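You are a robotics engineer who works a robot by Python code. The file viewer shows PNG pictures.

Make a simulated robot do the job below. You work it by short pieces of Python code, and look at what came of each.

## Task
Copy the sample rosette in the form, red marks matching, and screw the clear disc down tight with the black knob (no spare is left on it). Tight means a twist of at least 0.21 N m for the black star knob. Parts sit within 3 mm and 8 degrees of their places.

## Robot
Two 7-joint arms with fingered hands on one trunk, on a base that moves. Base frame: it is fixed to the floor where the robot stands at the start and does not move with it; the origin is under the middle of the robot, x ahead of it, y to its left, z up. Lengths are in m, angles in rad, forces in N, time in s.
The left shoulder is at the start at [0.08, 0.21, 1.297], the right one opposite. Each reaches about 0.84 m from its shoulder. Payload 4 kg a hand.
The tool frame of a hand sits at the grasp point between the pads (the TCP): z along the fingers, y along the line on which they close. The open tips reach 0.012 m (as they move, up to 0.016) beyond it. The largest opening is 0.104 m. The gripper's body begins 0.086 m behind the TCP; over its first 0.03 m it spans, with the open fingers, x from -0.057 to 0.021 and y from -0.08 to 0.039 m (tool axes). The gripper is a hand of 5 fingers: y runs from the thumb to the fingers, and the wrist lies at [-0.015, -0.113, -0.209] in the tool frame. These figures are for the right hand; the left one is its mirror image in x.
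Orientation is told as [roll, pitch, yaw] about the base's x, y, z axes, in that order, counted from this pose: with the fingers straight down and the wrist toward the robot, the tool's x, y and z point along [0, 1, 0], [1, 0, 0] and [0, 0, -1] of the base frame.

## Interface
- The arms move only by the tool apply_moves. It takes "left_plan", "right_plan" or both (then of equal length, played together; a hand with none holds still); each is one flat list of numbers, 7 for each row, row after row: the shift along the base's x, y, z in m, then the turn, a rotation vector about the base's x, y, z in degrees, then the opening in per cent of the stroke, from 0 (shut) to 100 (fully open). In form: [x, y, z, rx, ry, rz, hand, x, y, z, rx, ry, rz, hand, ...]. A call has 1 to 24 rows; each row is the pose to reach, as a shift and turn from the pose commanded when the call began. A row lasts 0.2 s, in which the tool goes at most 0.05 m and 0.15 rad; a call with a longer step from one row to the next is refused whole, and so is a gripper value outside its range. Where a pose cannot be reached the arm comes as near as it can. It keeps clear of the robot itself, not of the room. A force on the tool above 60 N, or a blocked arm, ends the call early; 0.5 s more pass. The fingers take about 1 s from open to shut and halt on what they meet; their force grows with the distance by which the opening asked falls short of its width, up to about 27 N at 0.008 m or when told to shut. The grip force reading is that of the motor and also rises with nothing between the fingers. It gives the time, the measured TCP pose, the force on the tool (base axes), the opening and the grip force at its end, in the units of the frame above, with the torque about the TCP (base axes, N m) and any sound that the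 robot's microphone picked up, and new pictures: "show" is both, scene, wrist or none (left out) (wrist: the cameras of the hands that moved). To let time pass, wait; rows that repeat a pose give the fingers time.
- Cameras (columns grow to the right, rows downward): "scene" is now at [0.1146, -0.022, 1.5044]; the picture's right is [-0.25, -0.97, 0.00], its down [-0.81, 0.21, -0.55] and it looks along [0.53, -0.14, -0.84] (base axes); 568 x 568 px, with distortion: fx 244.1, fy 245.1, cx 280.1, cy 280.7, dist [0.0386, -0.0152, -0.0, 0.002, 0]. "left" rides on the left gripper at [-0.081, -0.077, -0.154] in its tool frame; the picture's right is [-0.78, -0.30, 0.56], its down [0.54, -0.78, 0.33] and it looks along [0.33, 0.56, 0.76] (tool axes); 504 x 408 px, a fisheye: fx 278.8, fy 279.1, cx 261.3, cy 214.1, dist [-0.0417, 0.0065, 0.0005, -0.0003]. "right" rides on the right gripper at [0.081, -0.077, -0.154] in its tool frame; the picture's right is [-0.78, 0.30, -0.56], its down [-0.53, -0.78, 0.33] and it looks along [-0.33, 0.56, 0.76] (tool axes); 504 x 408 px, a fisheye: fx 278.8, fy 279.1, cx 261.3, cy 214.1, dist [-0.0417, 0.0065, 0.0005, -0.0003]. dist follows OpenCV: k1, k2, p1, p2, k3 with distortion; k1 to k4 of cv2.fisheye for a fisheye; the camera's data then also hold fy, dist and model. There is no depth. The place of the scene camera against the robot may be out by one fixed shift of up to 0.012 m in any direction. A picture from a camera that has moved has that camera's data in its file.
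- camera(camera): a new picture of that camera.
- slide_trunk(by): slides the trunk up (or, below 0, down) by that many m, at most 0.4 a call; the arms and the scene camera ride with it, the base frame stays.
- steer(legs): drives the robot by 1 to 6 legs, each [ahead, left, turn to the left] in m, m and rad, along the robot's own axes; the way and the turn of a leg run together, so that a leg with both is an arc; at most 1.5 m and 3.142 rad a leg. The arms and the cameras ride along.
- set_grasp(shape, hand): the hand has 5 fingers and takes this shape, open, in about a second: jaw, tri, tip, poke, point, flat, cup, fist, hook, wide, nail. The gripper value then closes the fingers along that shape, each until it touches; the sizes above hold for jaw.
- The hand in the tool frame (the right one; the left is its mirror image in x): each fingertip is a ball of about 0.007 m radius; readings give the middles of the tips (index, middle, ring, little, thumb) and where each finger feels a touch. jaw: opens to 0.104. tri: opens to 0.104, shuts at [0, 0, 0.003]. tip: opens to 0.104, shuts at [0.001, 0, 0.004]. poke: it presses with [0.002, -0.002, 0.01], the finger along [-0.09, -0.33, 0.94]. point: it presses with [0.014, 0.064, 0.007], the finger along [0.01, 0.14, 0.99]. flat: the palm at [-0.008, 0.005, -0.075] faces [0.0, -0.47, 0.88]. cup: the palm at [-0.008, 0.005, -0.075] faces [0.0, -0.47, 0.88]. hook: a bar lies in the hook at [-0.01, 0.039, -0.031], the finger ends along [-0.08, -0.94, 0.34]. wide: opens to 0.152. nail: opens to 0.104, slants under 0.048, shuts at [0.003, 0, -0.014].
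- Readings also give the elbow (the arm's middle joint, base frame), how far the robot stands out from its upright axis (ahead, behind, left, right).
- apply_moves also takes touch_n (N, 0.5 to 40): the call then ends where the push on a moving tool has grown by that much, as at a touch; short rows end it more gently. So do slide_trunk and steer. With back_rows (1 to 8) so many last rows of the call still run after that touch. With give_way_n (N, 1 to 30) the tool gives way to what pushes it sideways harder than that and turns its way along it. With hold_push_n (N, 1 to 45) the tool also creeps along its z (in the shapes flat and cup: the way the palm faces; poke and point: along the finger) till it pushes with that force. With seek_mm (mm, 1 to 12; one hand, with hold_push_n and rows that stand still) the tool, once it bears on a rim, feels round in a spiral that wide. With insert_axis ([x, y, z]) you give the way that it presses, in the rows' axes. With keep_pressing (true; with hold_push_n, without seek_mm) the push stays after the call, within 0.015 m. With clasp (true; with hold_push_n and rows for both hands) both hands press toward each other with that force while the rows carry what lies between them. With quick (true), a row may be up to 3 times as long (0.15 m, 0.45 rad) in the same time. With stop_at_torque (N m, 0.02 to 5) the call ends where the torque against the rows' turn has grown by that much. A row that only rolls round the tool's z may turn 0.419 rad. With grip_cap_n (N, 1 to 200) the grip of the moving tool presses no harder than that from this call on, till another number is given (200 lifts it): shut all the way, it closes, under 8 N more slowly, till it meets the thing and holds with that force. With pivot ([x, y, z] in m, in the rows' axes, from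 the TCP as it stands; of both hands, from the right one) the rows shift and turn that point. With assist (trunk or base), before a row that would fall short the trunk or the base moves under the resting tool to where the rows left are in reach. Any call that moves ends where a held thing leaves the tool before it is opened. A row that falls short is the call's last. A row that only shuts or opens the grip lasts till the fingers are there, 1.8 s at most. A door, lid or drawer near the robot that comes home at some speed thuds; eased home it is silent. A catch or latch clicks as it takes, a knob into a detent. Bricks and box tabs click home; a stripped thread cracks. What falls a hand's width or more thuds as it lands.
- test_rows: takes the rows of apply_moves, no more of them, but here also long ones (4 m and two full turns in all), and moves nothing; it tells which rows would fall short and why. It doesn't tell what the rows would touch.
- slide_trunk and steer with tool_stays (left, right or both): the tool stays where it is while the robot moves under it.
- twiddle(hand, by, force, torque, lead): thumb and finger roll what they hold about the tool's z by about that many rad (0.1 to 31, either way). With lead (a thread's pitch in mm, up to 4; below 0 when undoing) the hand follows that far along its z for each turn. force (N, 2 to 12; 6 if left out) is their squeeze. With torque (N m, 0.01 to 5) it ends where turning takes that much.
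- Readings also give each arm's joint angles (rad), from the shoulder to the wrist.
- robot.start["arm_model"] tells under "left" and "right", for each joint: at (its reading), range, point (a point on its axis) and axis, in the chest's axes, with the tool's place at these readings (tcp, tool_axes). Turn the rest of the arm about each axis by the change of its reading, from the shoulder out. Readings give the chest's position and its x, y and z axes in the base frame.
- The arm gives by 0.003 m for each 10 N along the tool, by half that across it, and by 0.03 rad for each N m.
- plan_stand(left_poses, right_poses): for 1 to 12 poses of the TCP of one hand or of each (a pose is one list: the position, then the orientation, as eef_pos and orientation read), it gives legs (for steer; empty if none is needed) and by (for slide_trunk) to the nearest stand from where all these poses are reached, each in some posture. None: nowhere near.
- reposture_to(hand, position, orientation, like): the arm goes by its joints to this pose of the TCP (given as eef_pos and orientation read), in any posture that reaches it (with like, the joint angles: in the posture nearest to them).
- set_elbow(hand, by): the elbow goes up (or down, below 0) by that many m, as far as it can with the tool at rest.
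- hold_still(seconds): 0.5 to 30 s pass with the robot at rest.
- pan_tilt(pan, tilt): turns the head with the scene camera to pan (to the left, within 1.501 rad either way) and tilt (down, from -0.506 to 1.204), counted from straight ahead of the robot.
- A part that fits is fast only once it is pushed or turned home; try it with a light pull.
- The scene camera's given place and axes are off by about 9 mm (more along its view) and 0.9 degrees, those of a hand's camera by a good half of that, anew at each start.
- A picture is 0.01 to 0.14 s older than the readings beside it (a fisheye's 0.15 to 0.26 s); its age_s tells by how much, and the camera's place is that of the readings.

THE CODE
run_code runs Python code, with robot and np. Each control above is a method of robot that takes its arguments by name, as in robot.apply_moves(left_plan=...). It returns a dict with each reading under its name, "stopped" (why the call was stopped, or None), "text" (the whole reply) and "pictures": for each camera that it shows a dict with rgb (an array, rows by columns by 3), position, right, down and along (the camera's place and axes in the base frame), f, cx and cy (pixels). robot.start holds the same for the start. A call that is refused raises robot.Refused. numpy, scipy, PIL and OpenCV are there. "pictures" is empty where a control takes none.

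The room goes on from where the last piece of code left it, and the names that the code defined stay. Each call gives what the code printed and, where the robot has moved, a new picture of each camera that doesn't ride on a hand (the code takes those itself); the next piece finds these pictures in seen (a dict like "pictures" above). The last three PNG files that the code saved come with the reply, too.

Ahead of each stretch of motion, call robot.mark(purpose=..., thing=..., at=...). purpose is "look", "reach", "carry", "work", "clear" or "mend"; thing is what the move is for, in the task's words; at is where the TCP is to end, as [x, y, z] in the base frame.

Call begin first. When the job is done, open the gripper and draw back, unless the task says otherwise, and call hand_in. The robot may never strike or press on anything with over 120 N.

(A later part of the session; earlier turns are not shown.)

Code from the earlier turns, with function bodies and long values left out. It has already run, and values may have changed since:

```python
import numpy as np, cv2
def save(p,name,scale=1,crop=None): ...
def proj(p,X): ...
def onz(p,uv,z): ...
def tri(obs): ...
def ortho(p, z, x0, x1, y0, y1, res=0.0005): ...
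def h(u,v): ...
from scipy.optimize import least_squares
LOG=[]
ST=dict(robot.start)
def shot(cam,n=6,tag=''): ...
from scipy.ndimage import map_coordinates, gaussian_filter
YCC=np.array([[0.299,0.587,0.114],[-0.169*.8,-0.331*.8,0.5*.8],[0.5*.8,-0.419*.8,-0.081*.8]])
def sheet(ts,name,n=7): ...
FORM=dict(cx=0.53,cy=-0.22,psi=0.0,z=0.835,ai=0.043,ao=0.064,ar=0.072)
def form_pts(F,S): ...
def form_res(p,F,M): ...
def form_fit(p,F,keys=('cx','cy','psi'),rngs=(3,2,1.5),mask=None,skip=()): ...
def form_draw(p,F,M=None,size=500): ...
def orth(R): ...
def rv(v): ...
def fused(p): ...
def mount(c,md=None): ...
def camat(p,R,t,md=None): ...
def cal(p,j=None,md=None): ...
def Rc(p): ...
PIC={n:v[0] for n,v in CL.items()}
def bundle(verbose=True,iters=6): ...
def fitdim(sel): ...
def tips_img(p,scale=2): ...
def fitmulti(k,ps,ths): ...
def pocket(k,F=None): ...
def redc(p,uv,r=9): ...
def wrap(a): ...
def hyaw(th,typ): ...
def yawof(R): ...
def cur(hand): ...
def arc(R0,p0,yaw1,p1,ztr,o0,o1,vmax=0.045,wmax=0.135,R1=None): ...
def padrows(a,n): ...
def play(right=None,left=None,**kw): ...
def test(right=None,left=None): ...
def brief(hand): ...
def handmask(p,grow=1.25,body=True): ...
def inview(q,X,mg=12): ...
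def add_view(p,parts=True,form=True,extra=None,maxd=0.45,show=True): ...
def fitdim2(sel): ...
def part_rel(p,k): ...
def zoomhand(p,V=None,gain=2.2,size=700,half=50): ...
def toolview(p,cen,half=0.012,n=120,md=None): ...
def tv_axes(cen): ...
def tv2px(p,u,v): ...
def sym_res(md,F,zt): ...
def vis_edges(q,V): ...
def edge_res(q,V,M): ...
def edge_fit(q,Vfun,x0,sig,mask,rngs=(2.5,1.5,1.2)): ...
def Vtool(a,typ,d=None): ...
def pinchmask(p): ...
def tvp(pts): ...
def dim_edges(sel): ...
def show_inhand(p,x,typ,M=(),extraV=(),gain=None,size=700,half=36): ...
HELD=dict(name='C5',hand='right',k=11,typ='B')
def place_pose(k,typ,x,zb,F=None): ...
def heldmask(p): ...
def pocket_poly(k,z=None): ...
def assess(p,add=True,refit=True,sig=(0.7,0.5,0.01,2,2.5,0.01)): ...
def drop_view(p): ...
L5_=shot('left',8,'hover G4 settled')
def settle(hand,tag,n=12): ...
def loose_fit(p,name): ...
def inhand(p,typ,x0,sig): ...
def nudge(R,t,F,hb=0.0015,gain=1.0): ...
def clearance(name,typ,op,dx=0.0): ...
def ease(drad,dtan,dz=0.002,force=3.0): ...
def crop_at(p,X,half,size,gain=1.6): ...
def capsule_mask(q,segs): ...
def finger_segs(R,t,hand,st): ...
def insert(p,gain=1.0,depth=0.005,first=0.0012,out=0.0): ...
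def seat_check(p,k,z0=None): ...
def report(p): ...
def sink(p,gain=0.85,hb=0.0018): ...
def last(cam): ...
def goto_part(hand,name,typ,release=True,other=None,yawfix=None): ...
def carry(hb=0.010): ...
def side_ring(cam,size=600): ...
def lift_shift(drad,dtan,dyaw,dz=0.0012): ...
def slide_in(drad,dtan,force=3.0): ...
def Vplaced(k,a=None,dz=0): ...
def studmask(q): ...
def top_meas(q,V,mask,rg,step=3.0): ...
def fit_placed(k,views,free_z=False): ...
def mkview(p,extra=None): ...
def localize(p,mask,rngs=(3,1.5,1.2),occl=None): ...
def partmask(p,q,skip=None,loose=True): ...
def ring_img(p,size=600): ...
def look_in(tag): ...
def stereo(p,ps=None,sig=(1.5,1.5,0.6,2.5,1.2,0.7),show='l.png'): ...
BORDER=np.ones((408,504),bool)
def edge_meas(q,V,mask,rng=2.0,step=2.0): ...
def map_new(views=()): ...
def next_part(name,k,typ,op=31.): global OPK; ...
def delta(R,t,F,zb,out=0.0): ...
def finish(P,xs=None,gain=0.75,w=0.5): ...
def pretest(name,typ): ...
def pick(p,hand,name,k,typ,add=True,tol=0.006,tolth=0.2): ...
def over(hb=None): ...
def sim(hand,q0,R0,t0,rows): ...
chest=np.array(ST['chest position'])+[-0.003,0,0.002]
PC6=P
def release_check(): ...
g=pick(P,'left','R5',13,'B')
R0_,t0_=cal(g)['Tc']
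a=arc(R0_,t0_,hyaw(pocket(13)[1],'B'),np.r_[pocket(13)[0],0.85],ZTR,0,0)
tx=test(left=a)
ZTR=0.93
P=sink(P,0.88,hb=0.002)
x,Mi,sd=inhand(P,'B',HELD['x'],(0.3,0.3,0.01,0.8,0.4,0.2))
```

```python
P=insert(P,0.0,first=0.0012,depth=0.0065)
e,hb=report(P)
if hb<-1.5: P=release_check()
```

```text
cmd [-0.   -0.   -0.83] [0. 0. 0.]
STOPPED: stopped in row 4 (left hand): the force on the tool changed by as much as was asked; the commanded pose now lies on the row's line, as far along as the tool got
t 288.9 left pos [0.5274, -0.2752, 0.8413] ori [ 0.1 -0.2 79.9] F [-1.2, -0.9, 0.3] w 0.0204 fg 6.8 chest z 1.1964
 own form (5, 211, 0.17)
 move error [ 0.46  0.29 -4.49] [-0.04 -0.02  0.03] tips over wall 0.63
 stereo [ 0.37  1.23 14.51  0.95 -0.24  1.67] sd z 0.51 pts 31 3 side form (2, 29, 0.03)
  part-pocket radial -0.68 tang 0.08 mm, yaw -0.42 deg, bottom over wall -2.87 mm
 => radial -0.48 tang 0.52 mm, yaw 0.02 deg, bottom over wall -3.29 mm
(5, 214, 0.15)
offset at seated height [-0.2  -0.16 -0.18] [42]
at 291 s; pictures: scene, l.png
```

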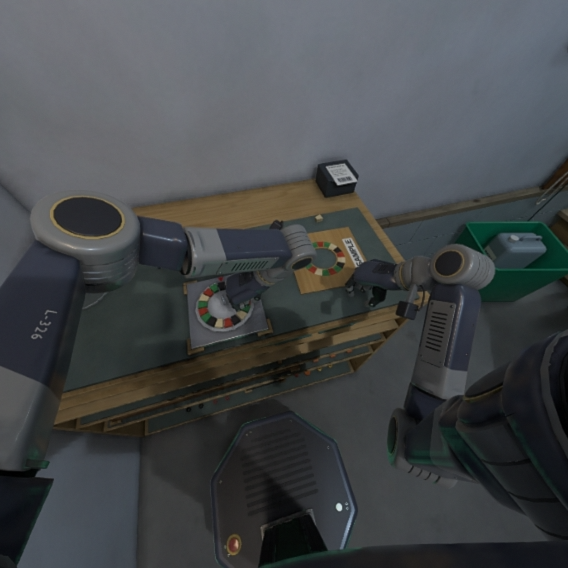

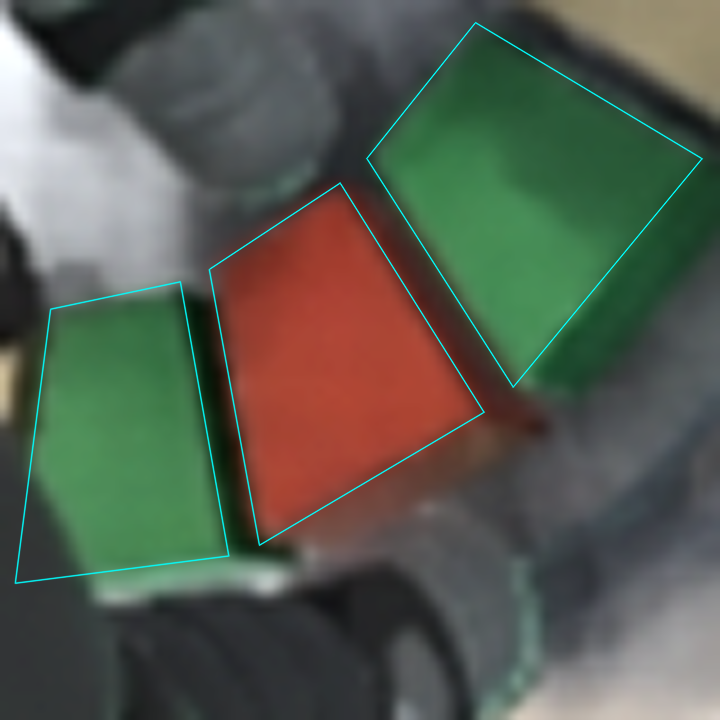

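```python
DC=np.array([0.695,0.16,0.825]);KC=np.array([0.557,0.193,0.825])
def views_of(X,maxd=0.5):
    out=[]
    for i,p in enumerate(LOG):
        if p['cam']=='scene' or p['tag'] in('side','look'): continue
        q=cal(p)
        if inview(q,X,6) and np.linalg.norm(X-q['position'])<maxd:
            u,v=np.round(proj(q,X)[0]).astype(int)
            if not handmask(p)[v,u]: out.append((round(np.linalg.norm(X-q['position']),3),i,p['cam'],p['tag']))
    return sorted(out)
for X,nm,r_ in ((DC,'r.png',0.03),(KC,'l.png',0.03)):
    vs=views_of(X);print(vs[:14]);ts=[]
    for d,i,c,tag in vs[:12]:
        im,off,s=crop_at(LOG[i],X,int(r_/d*279),250,2.0);cv2.putText(im,'%d %s'%(i,tag),(3,13),0,0.45,(255,255,255),1);ts.append(im)
    sheet(ts,nm,6)
```

```text
[(np.float64(0.178), 183, 'left', 'grip R5'), (np.float64(0.193), 182, 'left', 'hover R5'), (np.float64(0.244), 132, 'left', 'grip G3'), (np.float64(0.254), 164, 'left', 'grip K3'), (np.float64(0.256), 130, 'left', 'hover G3'), (np.float64(0.267), 162, 'left', 'hover K3'), (np.float64(0.47), 179, 'left', 'in pocket 3'), (np.float64(0.47), 181, 'left', 'released'), (np.float64(0.471), 177, 'left', 'low pocket 3'), (np.float64(0.475), 175, 'left', 'hover pocket 3')]
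[(np.float64(0.159), 132, 'left', 'grip G3'), (np.float64(0.16), 183, 'left', 'grip R5'), (np.float64(0.169), 174, 'left', 'grip C6'), (np.float64(0.178), 130, 'left', 'hover G3'), (np.float64(0.181), 182, 'left', 'hover R5'), (np.float64(0.194), 172, 'left', 'hover C6'), (np.float64(0.288), 87, 'left', 'grip G4'), (np.float64(0.307), 14, 'left', 'hover G4'), (np.float64(0.307), 20, 'left', 'hover G4 settled'), (np.float64(0.307), 86, 'left', 'hover G4'), (np.float64(0.493), 179, 'left', 'in pocket 3'), (np.float64(0.493), 181, 'left', 'released'), (np.float64(0.495), 177, 'left', 'low pocket 3'), (np.float64(0.498), 175, 'left', 'hover pocket 3')]
at 291 s; pictures: r.png, l.png
```

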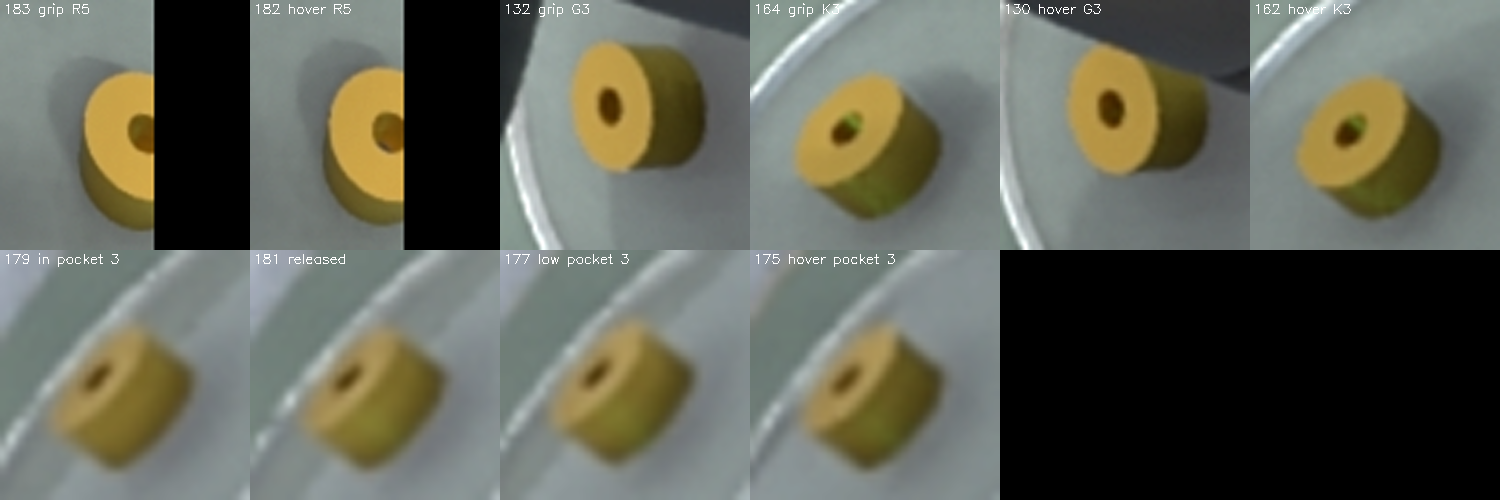

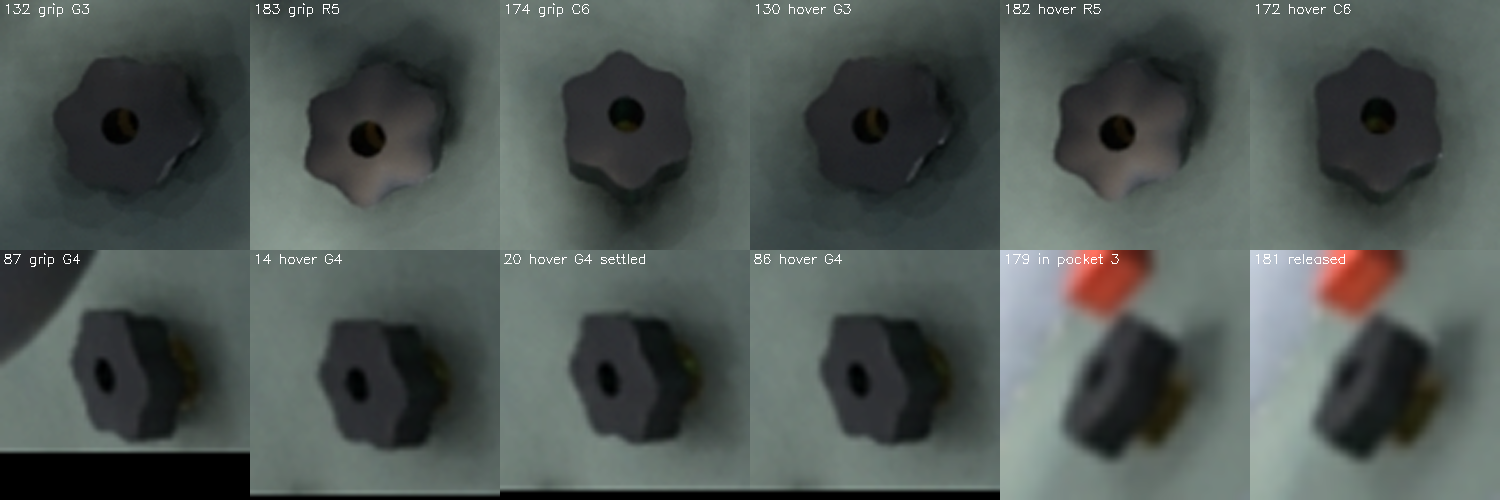

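```python
def curve_meas(q,P,T,mask,rng):
    im=np.sqrt(q['rgb'].astype(float)+8)*16@YCC.T;H,W=im.shape[:2];uv=proj(q,P);tv=proj(q,P+T*1e-4)-uv;out=[];s=np.arange(-rng-1.5,rng+1.51,0.125)
    for i in range(len(P)):
        t=tv[i]/np.linalg.norm(tv[i]);n=np.array([-t[1],t[0]]);Q=uv[i]+s[:,None,None]*n+np.linspace(-.7,.7,3)[None,:,None]*t;qi=np.round(Q[np.abs(s)<=1.5]).astype(int)
        if (mask|BORDER)[qi[...,1].clip(0,H-1),qi[...,0].clip(0,W-1)].any(): continue
        pr=np.array([map_coordinates(im[...,ch],[Q[...,1],Q[...,0]],order=3,prefilter=False).mean(1) for ch in range(3)]);d=np.linalg.norm(gaussian_filter(pr,(0,2),order=(0,1))*8,axis=0)
        j=np.argmax(np.where(np.abs(s)<=rng,d*np.exp(-0.5*(s/(1.5*rng))**2),-1))
        while 0<j<len(s)-1 and (d[j+1]>d[j] or d[j-1]>d[j]): j+=1 if d[j+1]>d[j-1] else -1
        if abs(s[j])>=rng or d[j]<1.5: continue
        out.append((i,uv[i]+n*(s[j]+0.125*0.5*(d[j-1]-d[j+1])/(d[j-1]-2*d[j]+d[j+1])),n,min(1,d[j]/6)))
    return out
def circ(c,r,n=36,lobe=0,ph=0,R=None):
    a=np.linspace(0,2*np.pi,n,endpoint=False);f=lambda a:np.c_[np.cos(a),np.sin(a),0*a]*(r+lobe*np.cos(6*(a-ph)))[:,None]
    P=f(a);T=f(a+1e-3)-P;T/=np.linalg.norm(T,axis=1)[:,None]
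    if R is not None: P=P@R.T;T=T@R.T
    return P+c,T
def curve_fit(views,model,x0,sig,rngs=(3,2,1.3)):
    """model(x,q) -> list of (points,tangents,visible)"""
    x0=np.array(x0,float);x=x0.copy()
    for rg in rngs:
        Ms=[[[m for m in curve_meas(q,P,T,mk,rg) if vis is None or vis[m[0]]] for P,T,vis in model(x,q)] for q,mk in views]
        def f(a):
            e=[]
            for (q,mk),M in zip(views,Ms):
                for (P,T,vis),m in zip(model(a,q),M):
                    if m: e.append(np.einsum('ij,ij->i',proj(q,P[[k[0] for k in m]])-np.array([k[1] for k in m]),np.array([k[2] for k in m]))*np.array([k[3] for k in m]))
            e=np.concatenate(e)/0.35;return np.r_[np.sign(e)*np.sqrt(np.log1p(e*e)),(a-x0)/np.array(sig)*0.7]
        r=least_squares(f,x);x=r.x
    return x,Ms,np.sqrt(np.diag(np.linalg.inv(r.jac.T@r.jac)))
def draw_curves(p,q,curves,X,half,size,M=None,gain=2.0):
    c=np.round(proj(q,X)[0]).astype(int);off=c-half;s=size/(2*half)
    im=cv2.copyMakeBorder(p['rgb'],300,300,300,300,cv2.BORDER_CONSTANT)[off[1]+300:off[1]+300+2*half,off[0]+300:off[0]+300+2*half];im=cv2.resize(np.clip(im*float(gain),0,255).astype(np.uint8),(size,size),interpolation=cv2.INTER_CUBIC)
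    for P,T,vis in curves: cv2.polylines(im,[np.round(((proj(q,P)-off+.5)*s-.5)*16).astype(np.int32)],True,(0,255,255),1,cv2.LINE_AA,4)
    for m in sum(M or [],[]): cv2.circle(im,tuple(np.round(((m[1]-off+.5)*s-.5)*16).astype(int).tolist()),24,(255,0,0),-1,cv2.LINE_AA,4)
    return im
def facing(P,c,q,th=0.15):
    n=(P-c)[:,:2];n/=np.linalg.norm(n,axis=1)[:,None];d=(q['position']-P)[:,:2];d/=np.linalg.norm(d,axis=1)[:,None];return np.einsum('ij,ij->i',n,d)>th
def crop_px(i,X,d,u,v):
    p=LOG[i];half=int(0.03/d*279);c=np.round(proj(cal(p),X)[0]).astype(int);return (cal(p),c-half+(np.array([u,v])+.5)*2*half/250-.5)
hub0=tri([crop_px(182,DC,0.193,138,131),crop_px(132,DC,0.244,110,106),crop_px(164,DC,0.254,97,128),crop_px(162,DC,0.267,100,130)]);print(hub0)
kn0=tri([crop_px(132,KC,0.159,120,125),crop_px(183,KC,0.16,118,139),crop_px(174,KC,0.169,126,114),crop_px(87,KC,0.288,105,125)]);print(kn0)
def hubmodel(x,q):
    x=x*1e-3;top=np.array([x[0],x[1],x[2]]);bot=np.array([x[0],x[1],x[5]]);B=circ(bot,x[3])
    return [(*circ(top,x[3]),None),(*circ(top,x[4],16),None),(*B,facing(B[0],bot,q,0.3))]
ids=(182,132,164,162,183,130);VS=[(cal(LOG[i]),handmask(LOG[i])) for i in ids]
xh,Ms,sd=curve_fit(VS,hubmodel,np.r_[hub0[0]*1e3,15,4,817],[5,5,5,5,2,5]);print('hub',xh.round(2),sd.round(2))
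ts=[draw_curves(LOG[i],q,hubmodel(xh,q),xh[:3]*1e-3-[0,0,0.006],34,350,M) for i,(q,m),M in zip(ids[:4],VS,Ms)]
def knobmodel(x,q):
    top=x[:3]*1e-3;bot=np.r_[x[:2],x[7]]*1e-3;B=circ(bot,x[3]*1e-3,72,x[4]*1e-3,np.radians(x[5]))
    return [(*circ(top,x[3]*1e-3,72,x[4]*1e-3,np.radians(x[5])),None),(*circ(top,x[6]*1e-3,16),None),(*B,facing(B[0],bot,q,0.5)&(np.linalg.norm((q['position']-bot)[:2])>0.1))]
ids=(132,183,174,87,130,182,172,86);VS=[(cal(LOG[i]),handmask(LOG[i])) for i in ids];best=None
for ph in (0,20,40):
    xk,Ms,sd=curve_fit(VS,knobmodel,np.r_[kn0[0]*1e3,15.5,1.1,ph,4,kn0[0][2]*1e3-11],[3,3,3,3,0.3,30,2,4]);n=sum(len(m) for M in Ms for m in M);print('knob',xk.round(2),n)
    if best is None or n>best[0]: best=(n,xk,Ms)
_,xk,Ms=best
ts+=[draw_curves(LOG[i],q,knobmodel(xk,q),xk[:3]*1e-3-[0,0,0.006],hf,350,M,2.5) for i,(q,m),M,hf in zip(ids[:4],VS,Ms,(42,42,42,26))];sheet(ts,'r.png',4)
```

```text
(array([0.6907, 0.1567, 0.833 ]), [array([0.4, 1.2]), array([-0.4,  0.6]), array([0.2, 0.2]), array([ 0. , -0.3])])
(array([0.5559, 0.1919, 0.8323]), [array([-0.4, -0.4]), array([-0.1, -0.8]), array([0.4, 1. ]), array([-0.2,  0.4])])
hub [690.39 156.27 832.99  14.79   4.08 817.45] [0.05 0.04 0.05 0.04 0.05 0.1 ]
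knob [556.45 192.52 830.82  15.53  -1.28   1.2    4.23 820.82] 617
knob [556.43 192.51 830.85  15.51   1.31  31.18   4.23 820.81] 625
knob [556.43 192.52 830.85  15.51   1.31  31.18   4.23 820.81] 624
at 291 s; pictures: r.png
```

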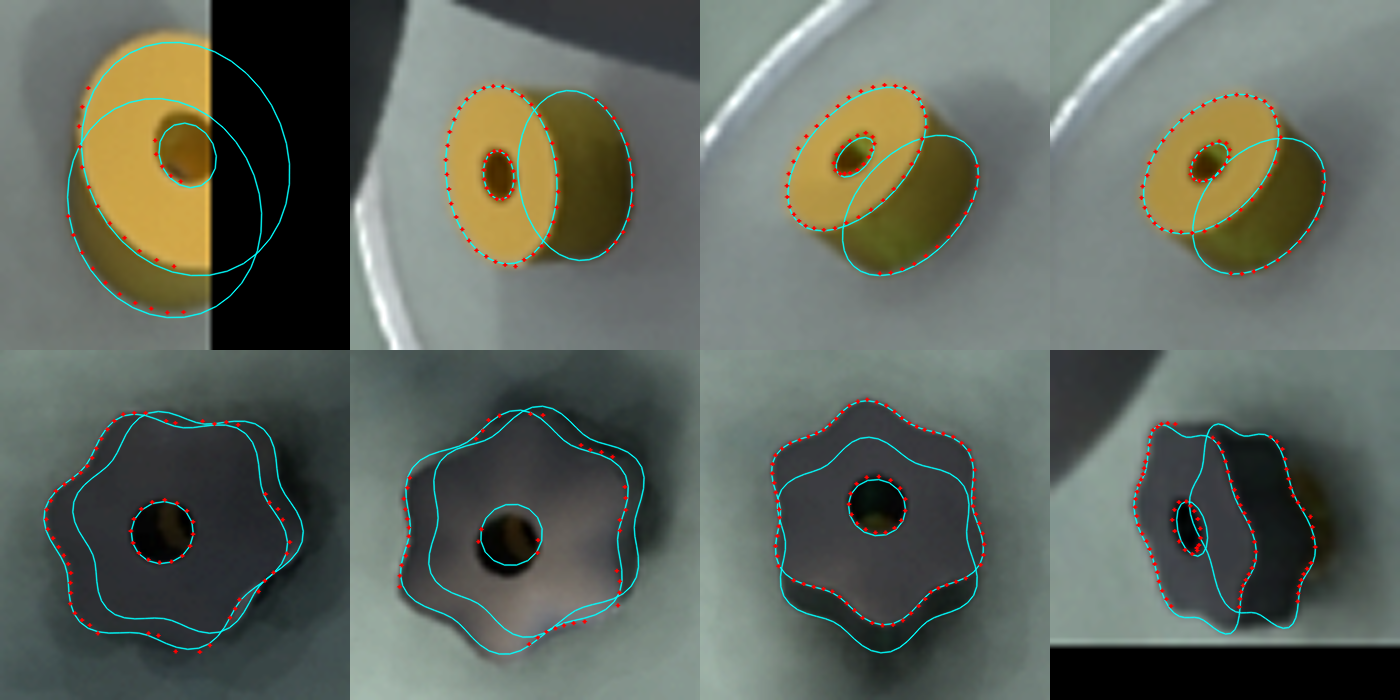

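```python
SC=np.array([FORM['cx'],FORM['cy'],0.862]);vs=views_of(SC+[0,0,0.016],0.33);seen_=set();sel=[]
for d,i,c,tag in vs:
    key=(c,tag.split()[-1])
    if key not in seen_ and 'j' in LOG[i]: seen_.add(key);sel.append((d,i,c,tag))
print(sel);ts=[]
for d,i,c,tag in sel[:8]:
    q=cal(LOG[i]);ts.append(draw_curves(LOG[i],q,[(*circ(np.r_[SC[:2],z],0.003),None) for z in (FORM['z'],0.878)],SC-[0,0,0.006],int(0.028/d*279),370,None,1.5));cv2.putText(ts[-1],'%d %s'%(i,tag),(3,13),0,0.45,(255,255,255),1)
sheet(ts,'r.png',4)
```

```text
[(np.float64(0.137), 159, 'left', 'in pocket 1'), (np.float64(0.138), 137, 'left', 'in pocket 14'), (np.float64(0.138), 146, 'left', 'in pocket 16'), (np.float64(0.139), 157, 'left', 'low'), (np.float64(0.139), 179, 'left', 'in pocket 3'), (np.float64(0.139), 181, 'left', 'released'), (np.float64(0.142), 28, 'right', 'in pocket 0'), (np.float64(0.144), 64, 'right', 'in pocket 17'), (np.float64(0.323), 14, 'left', 'hover G4'), (np.float64(0.324), 20, 'left', 'hover G4 settled')]
at 291 s; pictures: r.png
```

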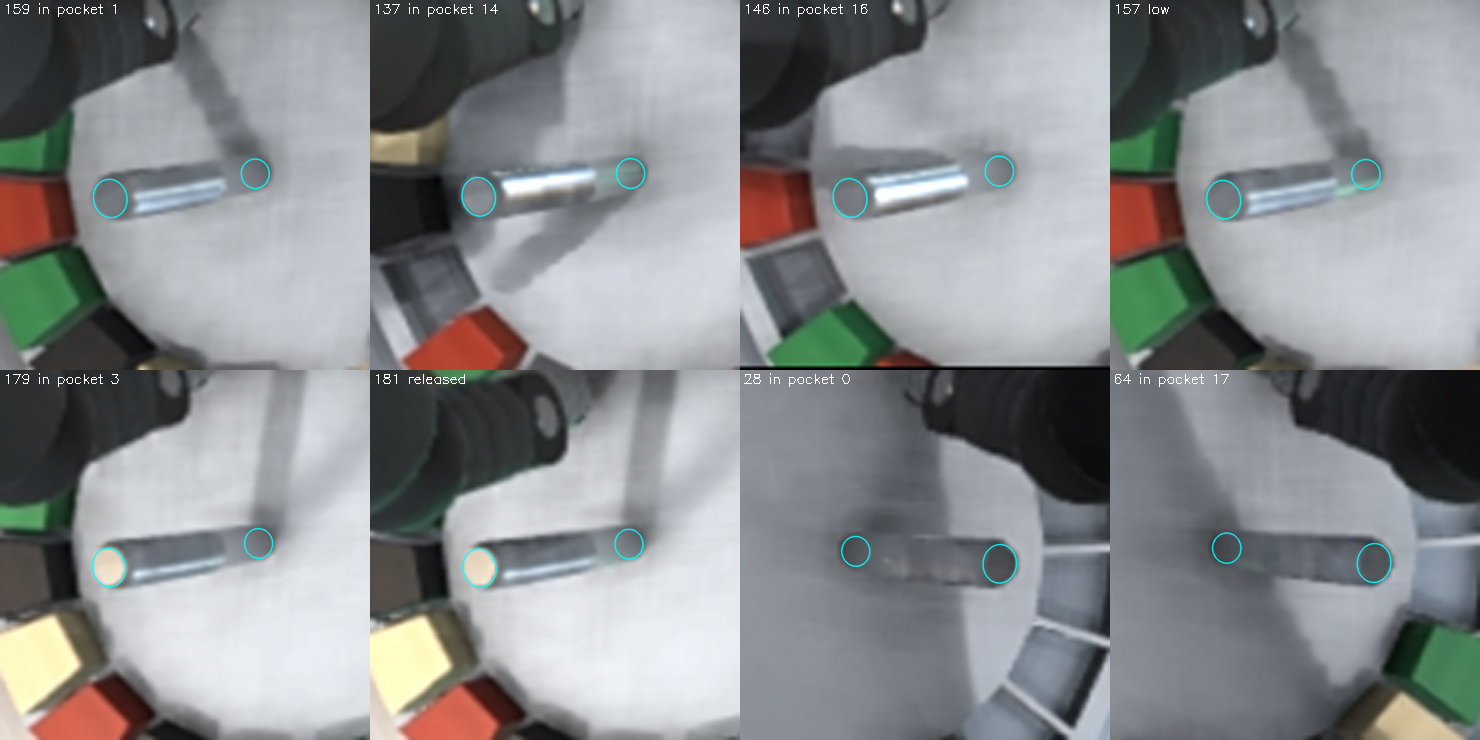

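```python
HUB=dict(c=xh[:2]*1e-3,top=xh[2]*1e-3,r=0.0148,h=0.0156,hole=0.0041);KN=dict(c=xk[:2]*1e-3,top=xk[2]*1e-3,ph=xk[5]);STUD=0.8777
R0_,t0_=cal(last('left'))['Tc'];p1=np.r_[HUB['c'],0.854];a=arc(R0_,t0_,np.radians(12),p1,0.945,28,41);print(len(a),test(left=a).split('\n')[0])
robot.mark(purpose='reach',thing='clear disc, by its hub',at=[*HUB['c'].round(4).tolist(),0.8305])
play(left=a);P=settle('left','hover disc');brief('left');print(ST['left_elbow'],ST['stands out'])
def hubm(x,q): return hubmodel(np.r_[x[:2],HUB['top']*1e3,14.8,4.1,(HUB['top']-HUB['h'])*1e3],q)
q=cal(P);x,Ms,sd=curve_fit([(q,handmask(P,1.15))],hubm,HUB['c']*1e3,[3,3]);print(x,HUB['c']*1e3,[len(m) for m in Ms[0]])
save(draw_curves(P,q,hubm(x,q),np.r_[HUB['c'],0.84],60,720,Ms[0],1.8),'l.png');save(P,'r.png',2)
Sx=shot('scene',10,'ring done');save(np.clip(np.hstack([ortho(Sx,0.838,0.42,0.62,-0.32,-0.12,0.0004),np.rot90(ortho(Sx,0.818,0.49,0.69,-0.615,-0.415,0.0004),-1)])*1.4,0,255).astype(np.uint8),'s.png')
```

```text
15 every row is in reach
t 295.3 left pos [0.69, 0.1536, 0.8542] ori [ 0.1 -0.1 11.9] F [-0.3, -0.7, -0.6] w 0.043 fg 0.1 chest z 1.1977
[0.3065, 0.2078, 1.1825] [0.673, 0.27, 0.533, 0.421]
[690.1123 155.4183] [690.3946 156.2701] [35, 16, 13]
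at 295 s; pictures: scene, l.png, r.png, s.png
```

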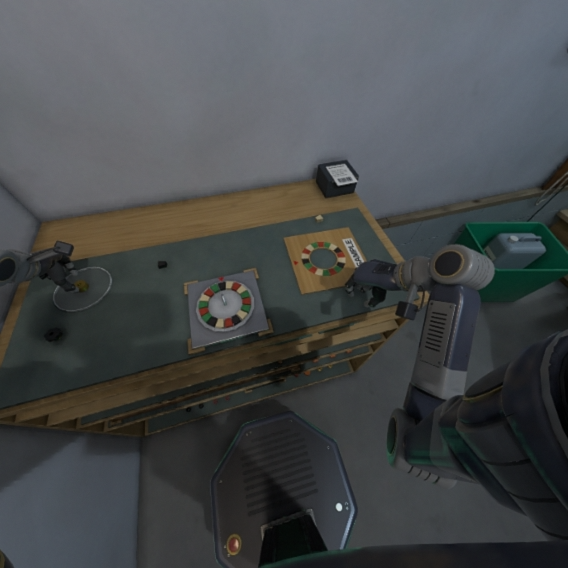

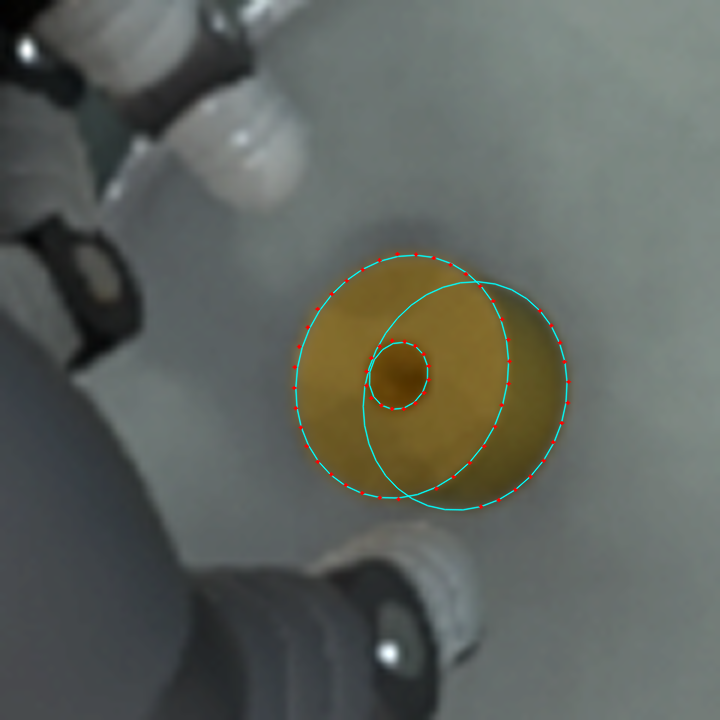

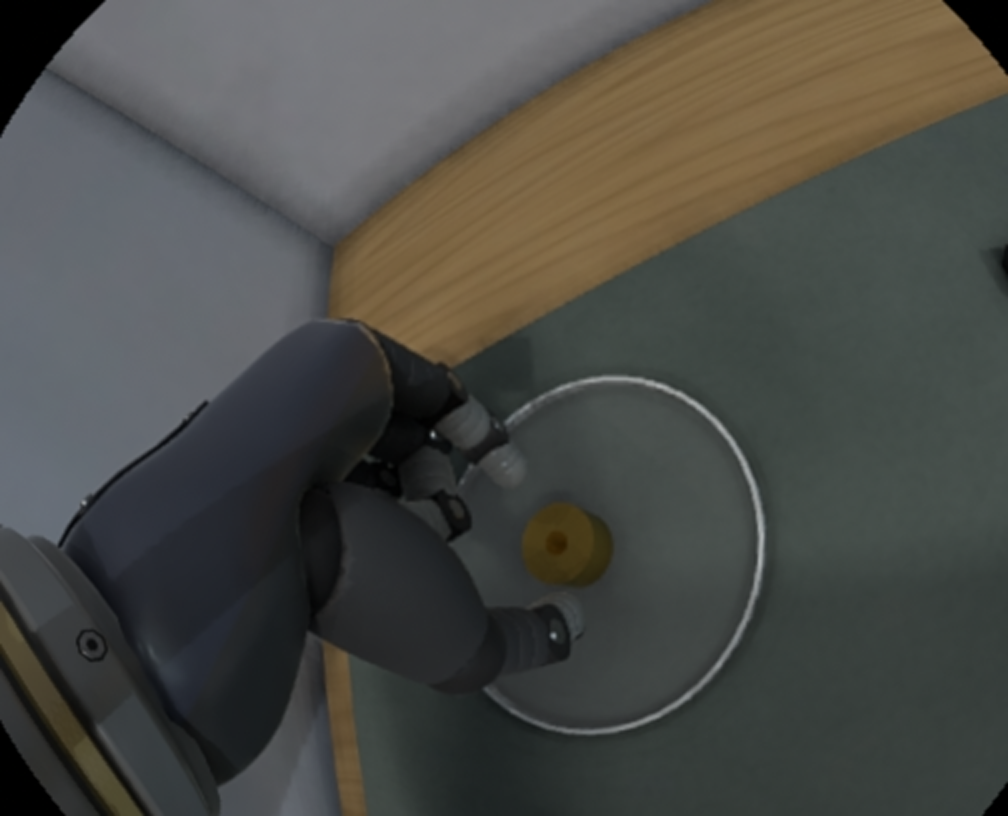

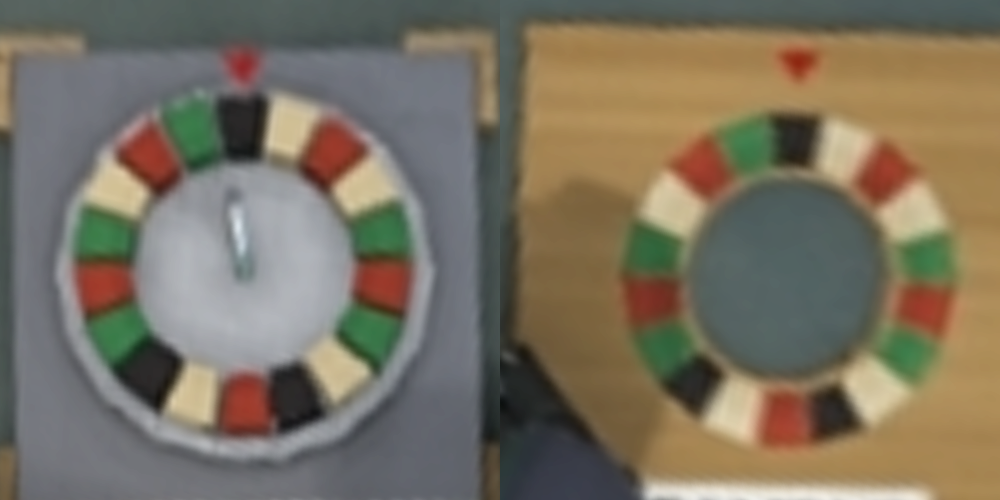

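```python
import inspect
print(HUB, KN, STUD, FORM)
print(brief('left'))
print(x)
save(P,'P.png',2)
```

```text
{'c': array([0.6904, 0.1563]), 'top': np.float64(0.832994186860531), 'r': 0.0148, 'h': 0.0156, 'hole': 0.0041} {'c': array([0.5564, 0.1925]), 'top': np.float64(0.8308524656869348), 'ph': np.float64(31.178749060347148)} 0.8777 {'cx': np.float64(0.5360131970559681), 'cy': np.float64(-0.2183382222933842), 'psi': np.float64(0.022230733415791404), 'z': np.float64(0.8292424785684824), 'ai': np.float64(0.04460241731701777), 'ao': np.float64(0.06738334180011461), 'ar': np.float64(0.07504154299783786)}
t 295.3 left pos [0.69, 0.1536, 0.8542] ori [ 0.1 -0.1 11.9] F [-0.3, -0.7, -0.6] w 0.043 fg 0.1 chest z 1.1977
None
[690.1123 155.4183]
at 295 s; pictures: P.png
```

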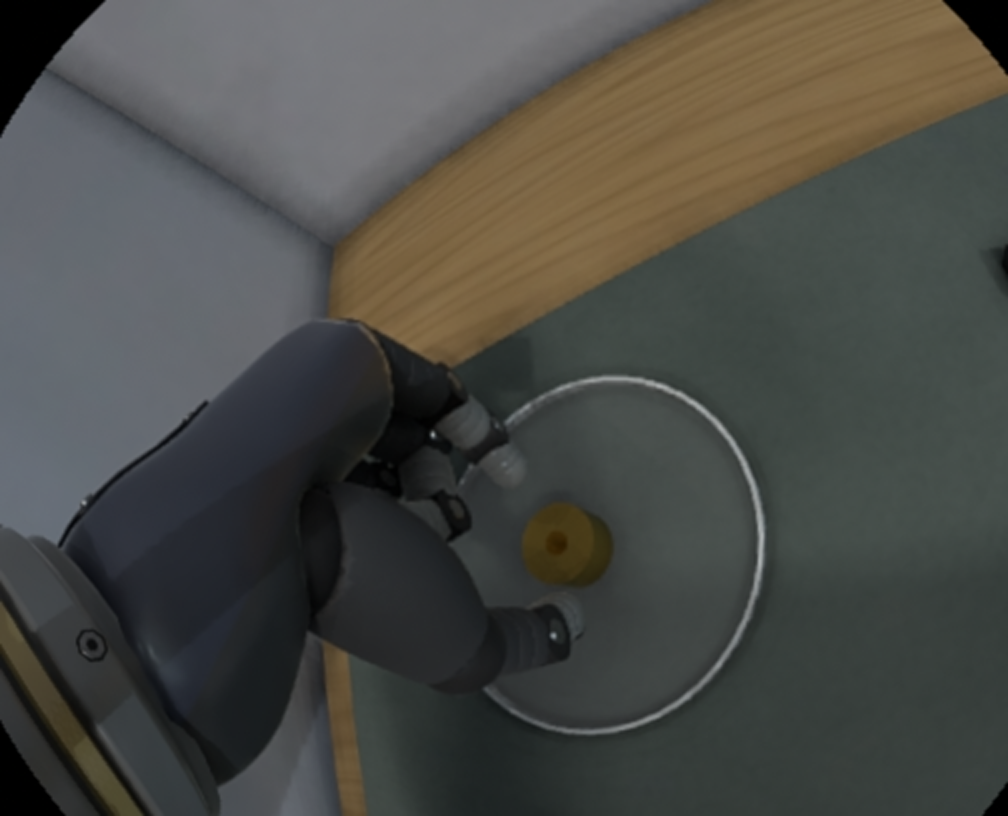

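```python
q=cal(P);R,t=q['Tc'];print(t*1e3, np.degrees(yawof(R)))
print(np.array(ST['left_fingertips']))
mk=handmask(P)
xx,Ms,sd=curve_fit([(q,mk)],hubm,x,[3,3]);print(xx,sd)
im=draw_curves(P,q,hubm(xx,q),np.r_[xx*1e-3,HUB['top']],50,800,Ms[0],2.0)
save(im,'a.png')
print(ST.keys())
```

```text
[689.3404 154.5371 853.2487] 11.829645279372816
[[-0.0001  0.0275  0.0036]
 [ 0.0085 -0.0019 -0.0471]
 [ 0.0254 -0.0071 -0.0563]
 [ 0.0358 -0.0086 -0.062 ]
 [ 0.0001 -0.0289  0.0031]]
[690.1122 155.418 ] [0.0593 0.0612]
dict_keys(['stopped', 'text', 't', 'left_eef_pos', 'left_orientation', 'left_contact_force', 'left_mean force', 'left_ft_torque', 'left_grip_width', 'left_finger_force', 'left_shape', 'left_fingertips', 'left_joint angles', 'left_elbow', 'right_eef_pos', 'right_orientation', 'right_contact_force', 'right_mean force', 'right_ft_torque', 'right_grip_width', 'right_finger_force', 'right_shape', 'right_fingertips', 'right_joint angles', 'right_elbow', 'trunk travel left (down, up)', 'robot x, y, heading', 'stands out', 'chest position', 'chest axes', 'head pan, tilt'])
at 295 s; pictures: a.png
```

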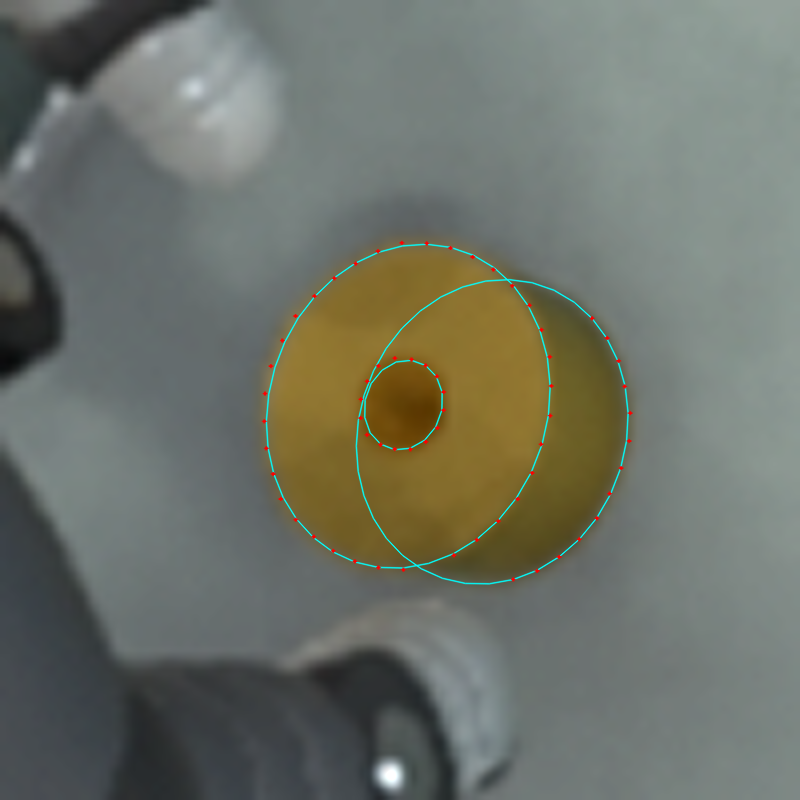

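```python
d=np.r_[(xx*1e-3-t[:2])+[0.0,0.0003],0.8303-t[2]]
robot.mark(purpose='reach',thing='clear disc',at=[0.6901,0.1556,0.8303])
rows=[np.r_[d[:2]*a,d[2]*b,0,0,0,o] for a,b,o in [(0.7,0.3,41),(1,0.65,40),(1,0.9,38),(1,1,37)]]
r=play(left=rows,touch_n=5);print(r['stopped']);brief('left')
P1=shot('left',6,'at hub')
if not r['stopped']:
    r=play(left=[[0,0,0,0,0,0,0]],grip_cap_n=15);print(r['text'])
    P2=settle('left','hub gripped')
    q=cal(P2);R,t=q['Tc'];x2,Ms,sd=curve_fit([(q,handmask(P2))],hubm,xx,[3,3]);print(x2,t*1e3)
    save(draw_curves(P2,q,hubm(x2,q),np.r_[x2*1e-3,HUB['top']],60,800,Ms[0],2.0),'a.png')
```

```text
None
t 296.7 left pos [0.6912, 0.1572, 0.8295] ori [ 0.2 -0.1 11.9] F [1.9, -0.8, -0.4] w 0.0353 fg 0.1 chest z 1.1977
t: 298.1
left_eef_pos: [0.6912, 0.1569, 0.8293]
left_orientation: [0.001, -0.001, 0.207]
left_contact_force: [-1.4, -0.7, -0.2]
left_mean force: [0.17, -0.3, 0.25]
left_ft_torque: [0.0, -0.03, 0.02]
left_grip_width: 0.0224
left_finger_force: 15.0
left_shape: tip
left_fingertips: [[-0.0008, 0.0192, 0.0039], [0.0091, -0.003, -0.0532], [0.0249, -0.0065, -0.0614], [0.0359, -0.0067, -0.0659], [0.0003, -0.0192, 0.003]]
left_touch: [[-0.0005, 0.0147, 0.0041], -, -, -, [0.0008, -0.0139, 0.0029]]
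left_joint angles: [0.958, 1.443, -1.991, 1.087, 1.253, -0.555, 0.625]
left_elbow: [0.3093, 0.2041, 1.1689]
right_eef_pos: [0.4493, -0.5499, 0.8654]
right_orientation: [-0.007, -0.001, 0.611]
right_contact_force: [-0.2, -0.3, 1.8]
right_mean force: [-0.02, -0.17, -0.18]
right_ft_torque: [0.01, -0.03, 0.03]
right_grip_width: 0.0296
right_finger_force: 0.0
right_shape: tip
right_fingertips: [[0.0005, 0.0221, 0.0036], [-0.0086, -0.0041, -0.0481], [-0.025, -0.0068, -0.0555], [-0.0373, -0.0085, -0.0625], [0.0007, -0.0218, 0.0027]]
right_joint angles: [1.3, 0.173, -0.728, 2.0, 0.717, -1.763, -0.899]
right_elbow: [0.147, -0.5092, 0.9018]
left joints allow a turn about the tool's z of: [0.0, -1.745]
trunk travel left (down, up): [-0.572, 0.268]
robot x, y, heading: [0.0714, -0.257, -0.0]
stands out: [0.666, 0.27, 0.529, 0.42]
chest position: [0.0744, -0.2591, 1.1977]
chest axes: [[1.0, 0.0005, -0.0023], [-0.0005, 1.0, -0.0007], [0.0023, 0.0007, 1.0]]
head pan, tilt: [-0.257, 0.99]
[691.4408 156.0924] [690.7622 156.3571 830.6003]
at 299 s; pictures: scene, a.png
```

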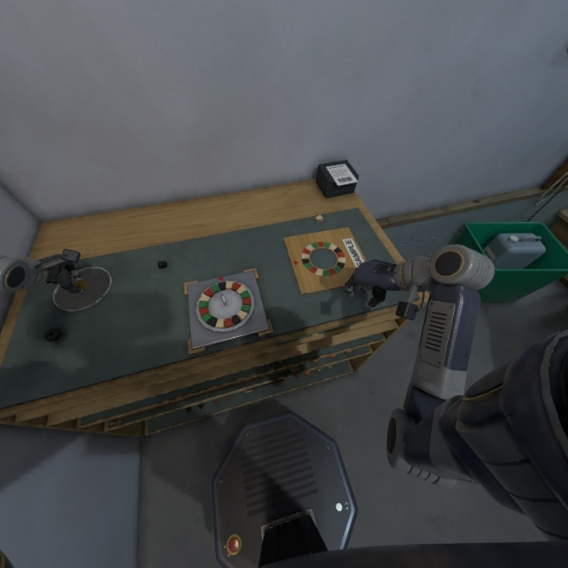

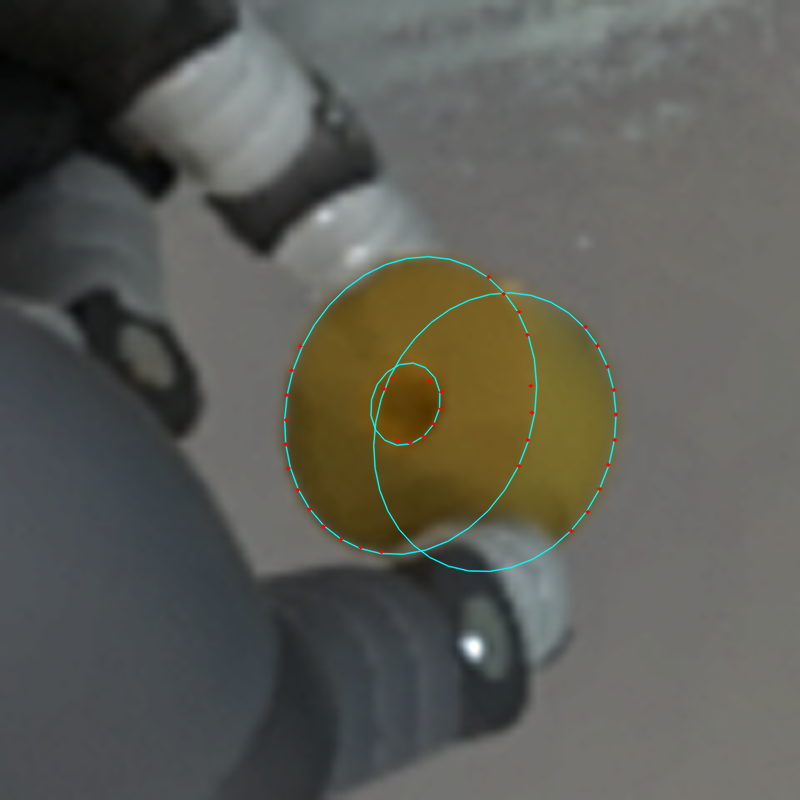

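```python
q=cal(P2);R,t=q['Tc'];HT=R.T@(np.r_[x2*1e-3,HUB['top']]-t);print('hub top in tool',HT*1e3)
R0,t0=cur('left');R0,t0=R,t
for yw in [12,0,-15,-30,-45]:
    rows=arc(R0,t0,np.radians(yw),[FORM['cx'],FORM['cy'],0.905],0.945,0,0)
    o=sim('left',ST['left_joint angles'],R0,t0,rows)
    print(yw,len(rows),o[-1][0].round(3),o[-1][1].round(2),max(k[2] for k in o), max(k[0][1] for k in o).round(3));print(test(left=rows)[:300])
print([ (np.round(j['range'],2)) for j in robot.start['arm_model']['left']['joints']] if 'joints' in robot.start['arm_model']['left'] else robot.start['arm_model']['left'])
print(robot.start['arm_model']['right'])
```

```text
hub top in tool [-0.3957  0.6137 -2.3933]
Traceback (most recent call last):
  File "code115", line 7, in <module>
    print(yw,len(rows),o[-1][0].round(3),o[-1][1].round(2),max(k[2] for k in o), max(k[0][1] for k in o).round(3));print(test(left=rows)[:300])
                                                                                 ~~~^^^^^^^^^^^^^^^^^^^^
ValueError: The truth value of an array with more than one element is ambiguous. Use a.any() or a.all()
at 299 s; pictures: none, as the robot has not moved
```

```python
for yw in [12,0,-15,-30,-45]:
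    rows=arc(R0,t0,np.radians(yw),[FORM['cx'],FORM['cy'],0.905],0.945,0,0)
    o=sim('left',ST['left_joint angles'],R0,t0,rows)
    print(yw,len(rows),o[-1][0].round(3),o[-1][1].round(2),max(np.linalg.norm(k[2]) for k in o).round(4), max(k[0][1] for k in o).round(3));print(test(left=rows)[:300])
print(robot.start['arm_model'])
```

```text
Traceback (most recent call last):
  File "code116", line 5, in <module>
    print(yw,len(rows),o[-1][0].round(3),o[-1][1].round(2),max(np.linalg.norm(k[2]) for k in o).round(4), max(k[0][1] for k in o).round(3));print(test(left=rows)[:300])
                                                                                                          ~~~^^^^^^^^^^^^^^^^^^^^
ValueError: The truth value of an array with more than one element is ambiguous. Use a.any() or a.all()
at 299 s; pictures: none, as the robot has not moved
```

```python
print(chest)
for yw in [12,0,-15,-30,-45]:
    rows=arc(R0,t0,np.radians(yw),[FORM['cx'],FORM['cy'],0.905],0.945,0,0)
    o=sim('left',ST['left_joint angles'],R0,t0,rows)
    print(yw,len(rows),o[-1]);print(test(left=rows)[:300])
print(robot.start['arm_model'])
```

```text
[ 0.0707 -0.2594  1.1981]
12 13 (array([[ 0.1476, -0.0487,  1.2683],
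       [ 0.1478, -0.0487,  1.1983],
       [ 0.234 , -0.0229,  1.2019],
       [ 0.4294,  0.0551,  1.2172],
       [ 0.4134, -0.0361,  1.1848],
       [ 0.4218, -0.2273,  1.1142],
       [ 0.4631, -0.2185,  1.0583]]), array([ 0.2908,  1.6088, -1.9265,  1.8159,  0.8739, -1.3859,  1.915 ]), np.float64(4.359291274469979e-07))
every row is in reach
left fingertips at the last pose, as now bent (base frame): [[0.555, -0.214, 0.901], [0.531, -0.21, 0.962], [0.525, -0.195, 0.969], [0.523, -0.184, 0.974], [0.517, -0.222, 0.902]]
0 13 (array([[ 0.1476, -0.0487,  1.2683],
       [ 0.1478, -0.0487,  1.1983],
       [ 0.2314, -0.0155,  1.2017],
       [ 0.4193,  0.0792,  1.2169],
       [ 0.4068, -0.0126,  1.1849],
       [ 0.4225, -0.2034,  1.1142],
       [ 0.4646, -0.2033,  1.0583]]), array([ 0.378 ,  1.6076, -1.93  ,  1.8617,  0.8168, -1.2418,  1.727 ]), np.float64(4.1427016355445736e-07))
every row is in reach
left fingertips at the last pose, as now bent (base frame): [[0.555, -0.218, 0.901], [0.533, -0.209, 0.962], [0.53, -0.193, 0.969], [0.53, -0.182, 0.974], [0.517, -0.218, 0.902]]
-15 13 (array([[ 0.1476, -0.0487,  1.2683],
       [ 0.1478, -0.0487,  1.1983],
       [ 0.2274, -0.0067,  1.2009],
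       [ 0.404 ,  0.1078,  1.2141],
       [ 0.3991,  0.015 ,  1.1832],
       [ 0.4302, -0.1745,  1.1142],
       [ 0.471 , -0.1854,  1.0583]]), array([ 0.4862,  1.5987, -1.9256,  1.8847,  0.7996, -1.0431,  1.4475]), np.float64(3.8493367772598886e-07))
every row is in reach
left fingertips at the last pose, as now bent (base frame): [[0.554, -0.223, 0.901], [0.536, -0.209, 0.962], [0.537, -0.192, 0.969], [0.54, -0.182, 0.974], [0.518, -0.213, 0.902]]
-30 13 (array([[ 0.1476, -0.0487,  1.2683],
       [ 0.1478, -0.0487,  1.1983],
       [ 0.2233,  0.0003,  1.2003],
       [ 0.3891,  0.1301,  1.2118],
       [ 0.394 ,  0.037 ,  1.1816],
       [ 0.4452, -0.1486,  1.1142],
       [ 0.4817, -0.1696,  1.0583]]), array([ 0.5753,  1.5918, -1.918 ,  1.8674,  0.8845, -0.8388,  1.0995]), np.float64(3.504754309496589e-07))
every row is in reach
left fingertips at the last pose, as now bent (base frame): [[0.553, -0.228, 0.901], [0.538, -0.209, 0.962], [0.544, -0.194, 0.969], [0.549, -0.184, 0.974], [0.52, -0.209, 0.902]]
-45 13 (array([[ 0.1476, -0.0487,  1.2683],
       [ 0.1478, -0.0487,  1.1983],
       [ 0.2205,  0.0043,  1.2004],
       [ 0.379 ,  0.143 ,  1.2123],
       [ 0.3944,  0.0511,  1.1816],
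       [ 0.4664, -0.1275,  1.1142],
       [ 0.4962, -0.1573,  1.0583]]), array([ 0.6295,  1.5936, -1.9134,  1.8117,  1.1194, -0.6658,  0.6422]), np.float64(2.8541935950696973e-07))
every row is in reach
left fingertips at the last pose, as now bent (base frame): [[0.549, -0.232, 0.901], [0.541, -0.21, 0.962], [0.55, -0.196, 0.969], [0.558, -0.189, 0.974], [0.523, -0.205, 0.902]]
{'left': {'at': [-0.3084, 0.91333, -0.07871, 1.52943, -0.1665, -1.82858, 0.28257], 'range': [[-1.8675, 1.8675], [-1.15192, 2.16421], [-2.56563, 2.56563], [0.03491, 2.56563], [-2.86234, 2.86234], [-2.00713, 2.00713], [-3.00197, 3.00197]], 'point': [[0.0769, 0.2107, 0.0702], [0.0771, 0.2107, 0.0002], [0.1451, 0.189, -0.0547], [0.2927, 0.1437, -0.1984], [0.3342, 0.1224, -0.1122], [0.4537, 0.0675, 0.0438], [0.496, 0.0675, -0.012]], 'axis': [[-0.0022, 0.0005, 1.0], [-0.3036, -0.9528, -0.0002], [-0.7556, 0.2406, 0.6093], [-0.3483, -0.9353, -0.0626], [-0.5855, 0.2692, -0.7646], [-0.2222, -0.9604, -0.1681], [-0.6046, 0.0005, 0.7966]], 'slides': [False, False, False, False, False, False, False], 'tcp': [0.5679, 0.0524, -0.165], 'tool_axes': [[0.0, 1.0, -0.0005], [1.0, 0.0, 0.0035], [0.0035, -0.0005, -1.0]]}, 'right': {'at': [0.13125, 0.1227, 0.29496, 2.46423, 0.24016, -1.9724, -0.26965], 'range': [[-1.8675, 1.8675], [-1.15192, 2.16421], [-2.56563, 2.56563], [0.03491, 2.56563], [-2.86234, 2.86234], [-2.00713, 2.00713], [-3.00197, 3.00197]], 'point': [[0.0769, -0.2093, 0.0704], [0.0771, -0.2093, 0.0004], [0.0882, -0.2108, -0.0889], [0.0961, -0.206, -0.2997], [0.1256, -0.223, -0.2077], [0.2214, -0.2731, -0.0347], [0.2637, -0.2732, -0.0905]], 'axis': [[0.0022, -0.0005, -1.0], [-0.1308, -0.9914, 0.0002], [0.1235, -0.0165, -0.9922], [-0.4111, -0.9109, -0.036], [0.4698, -0.2456, 0.8479], [-0.2136, -0.9636, -0.1607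], [0.6048, -0.0012, -0.7964]], 'slides': [False, False, False, False, False, False, False], 'tcp': [0.3357, -0.2583, -0.2435], 'tool_axes': [[0.0015, 1.0, -0.0004], [1.0, -0.0015, 0.0038], [0.0038, -0.0004, -1.0]]}}
at 299 s; pictures: scene
```

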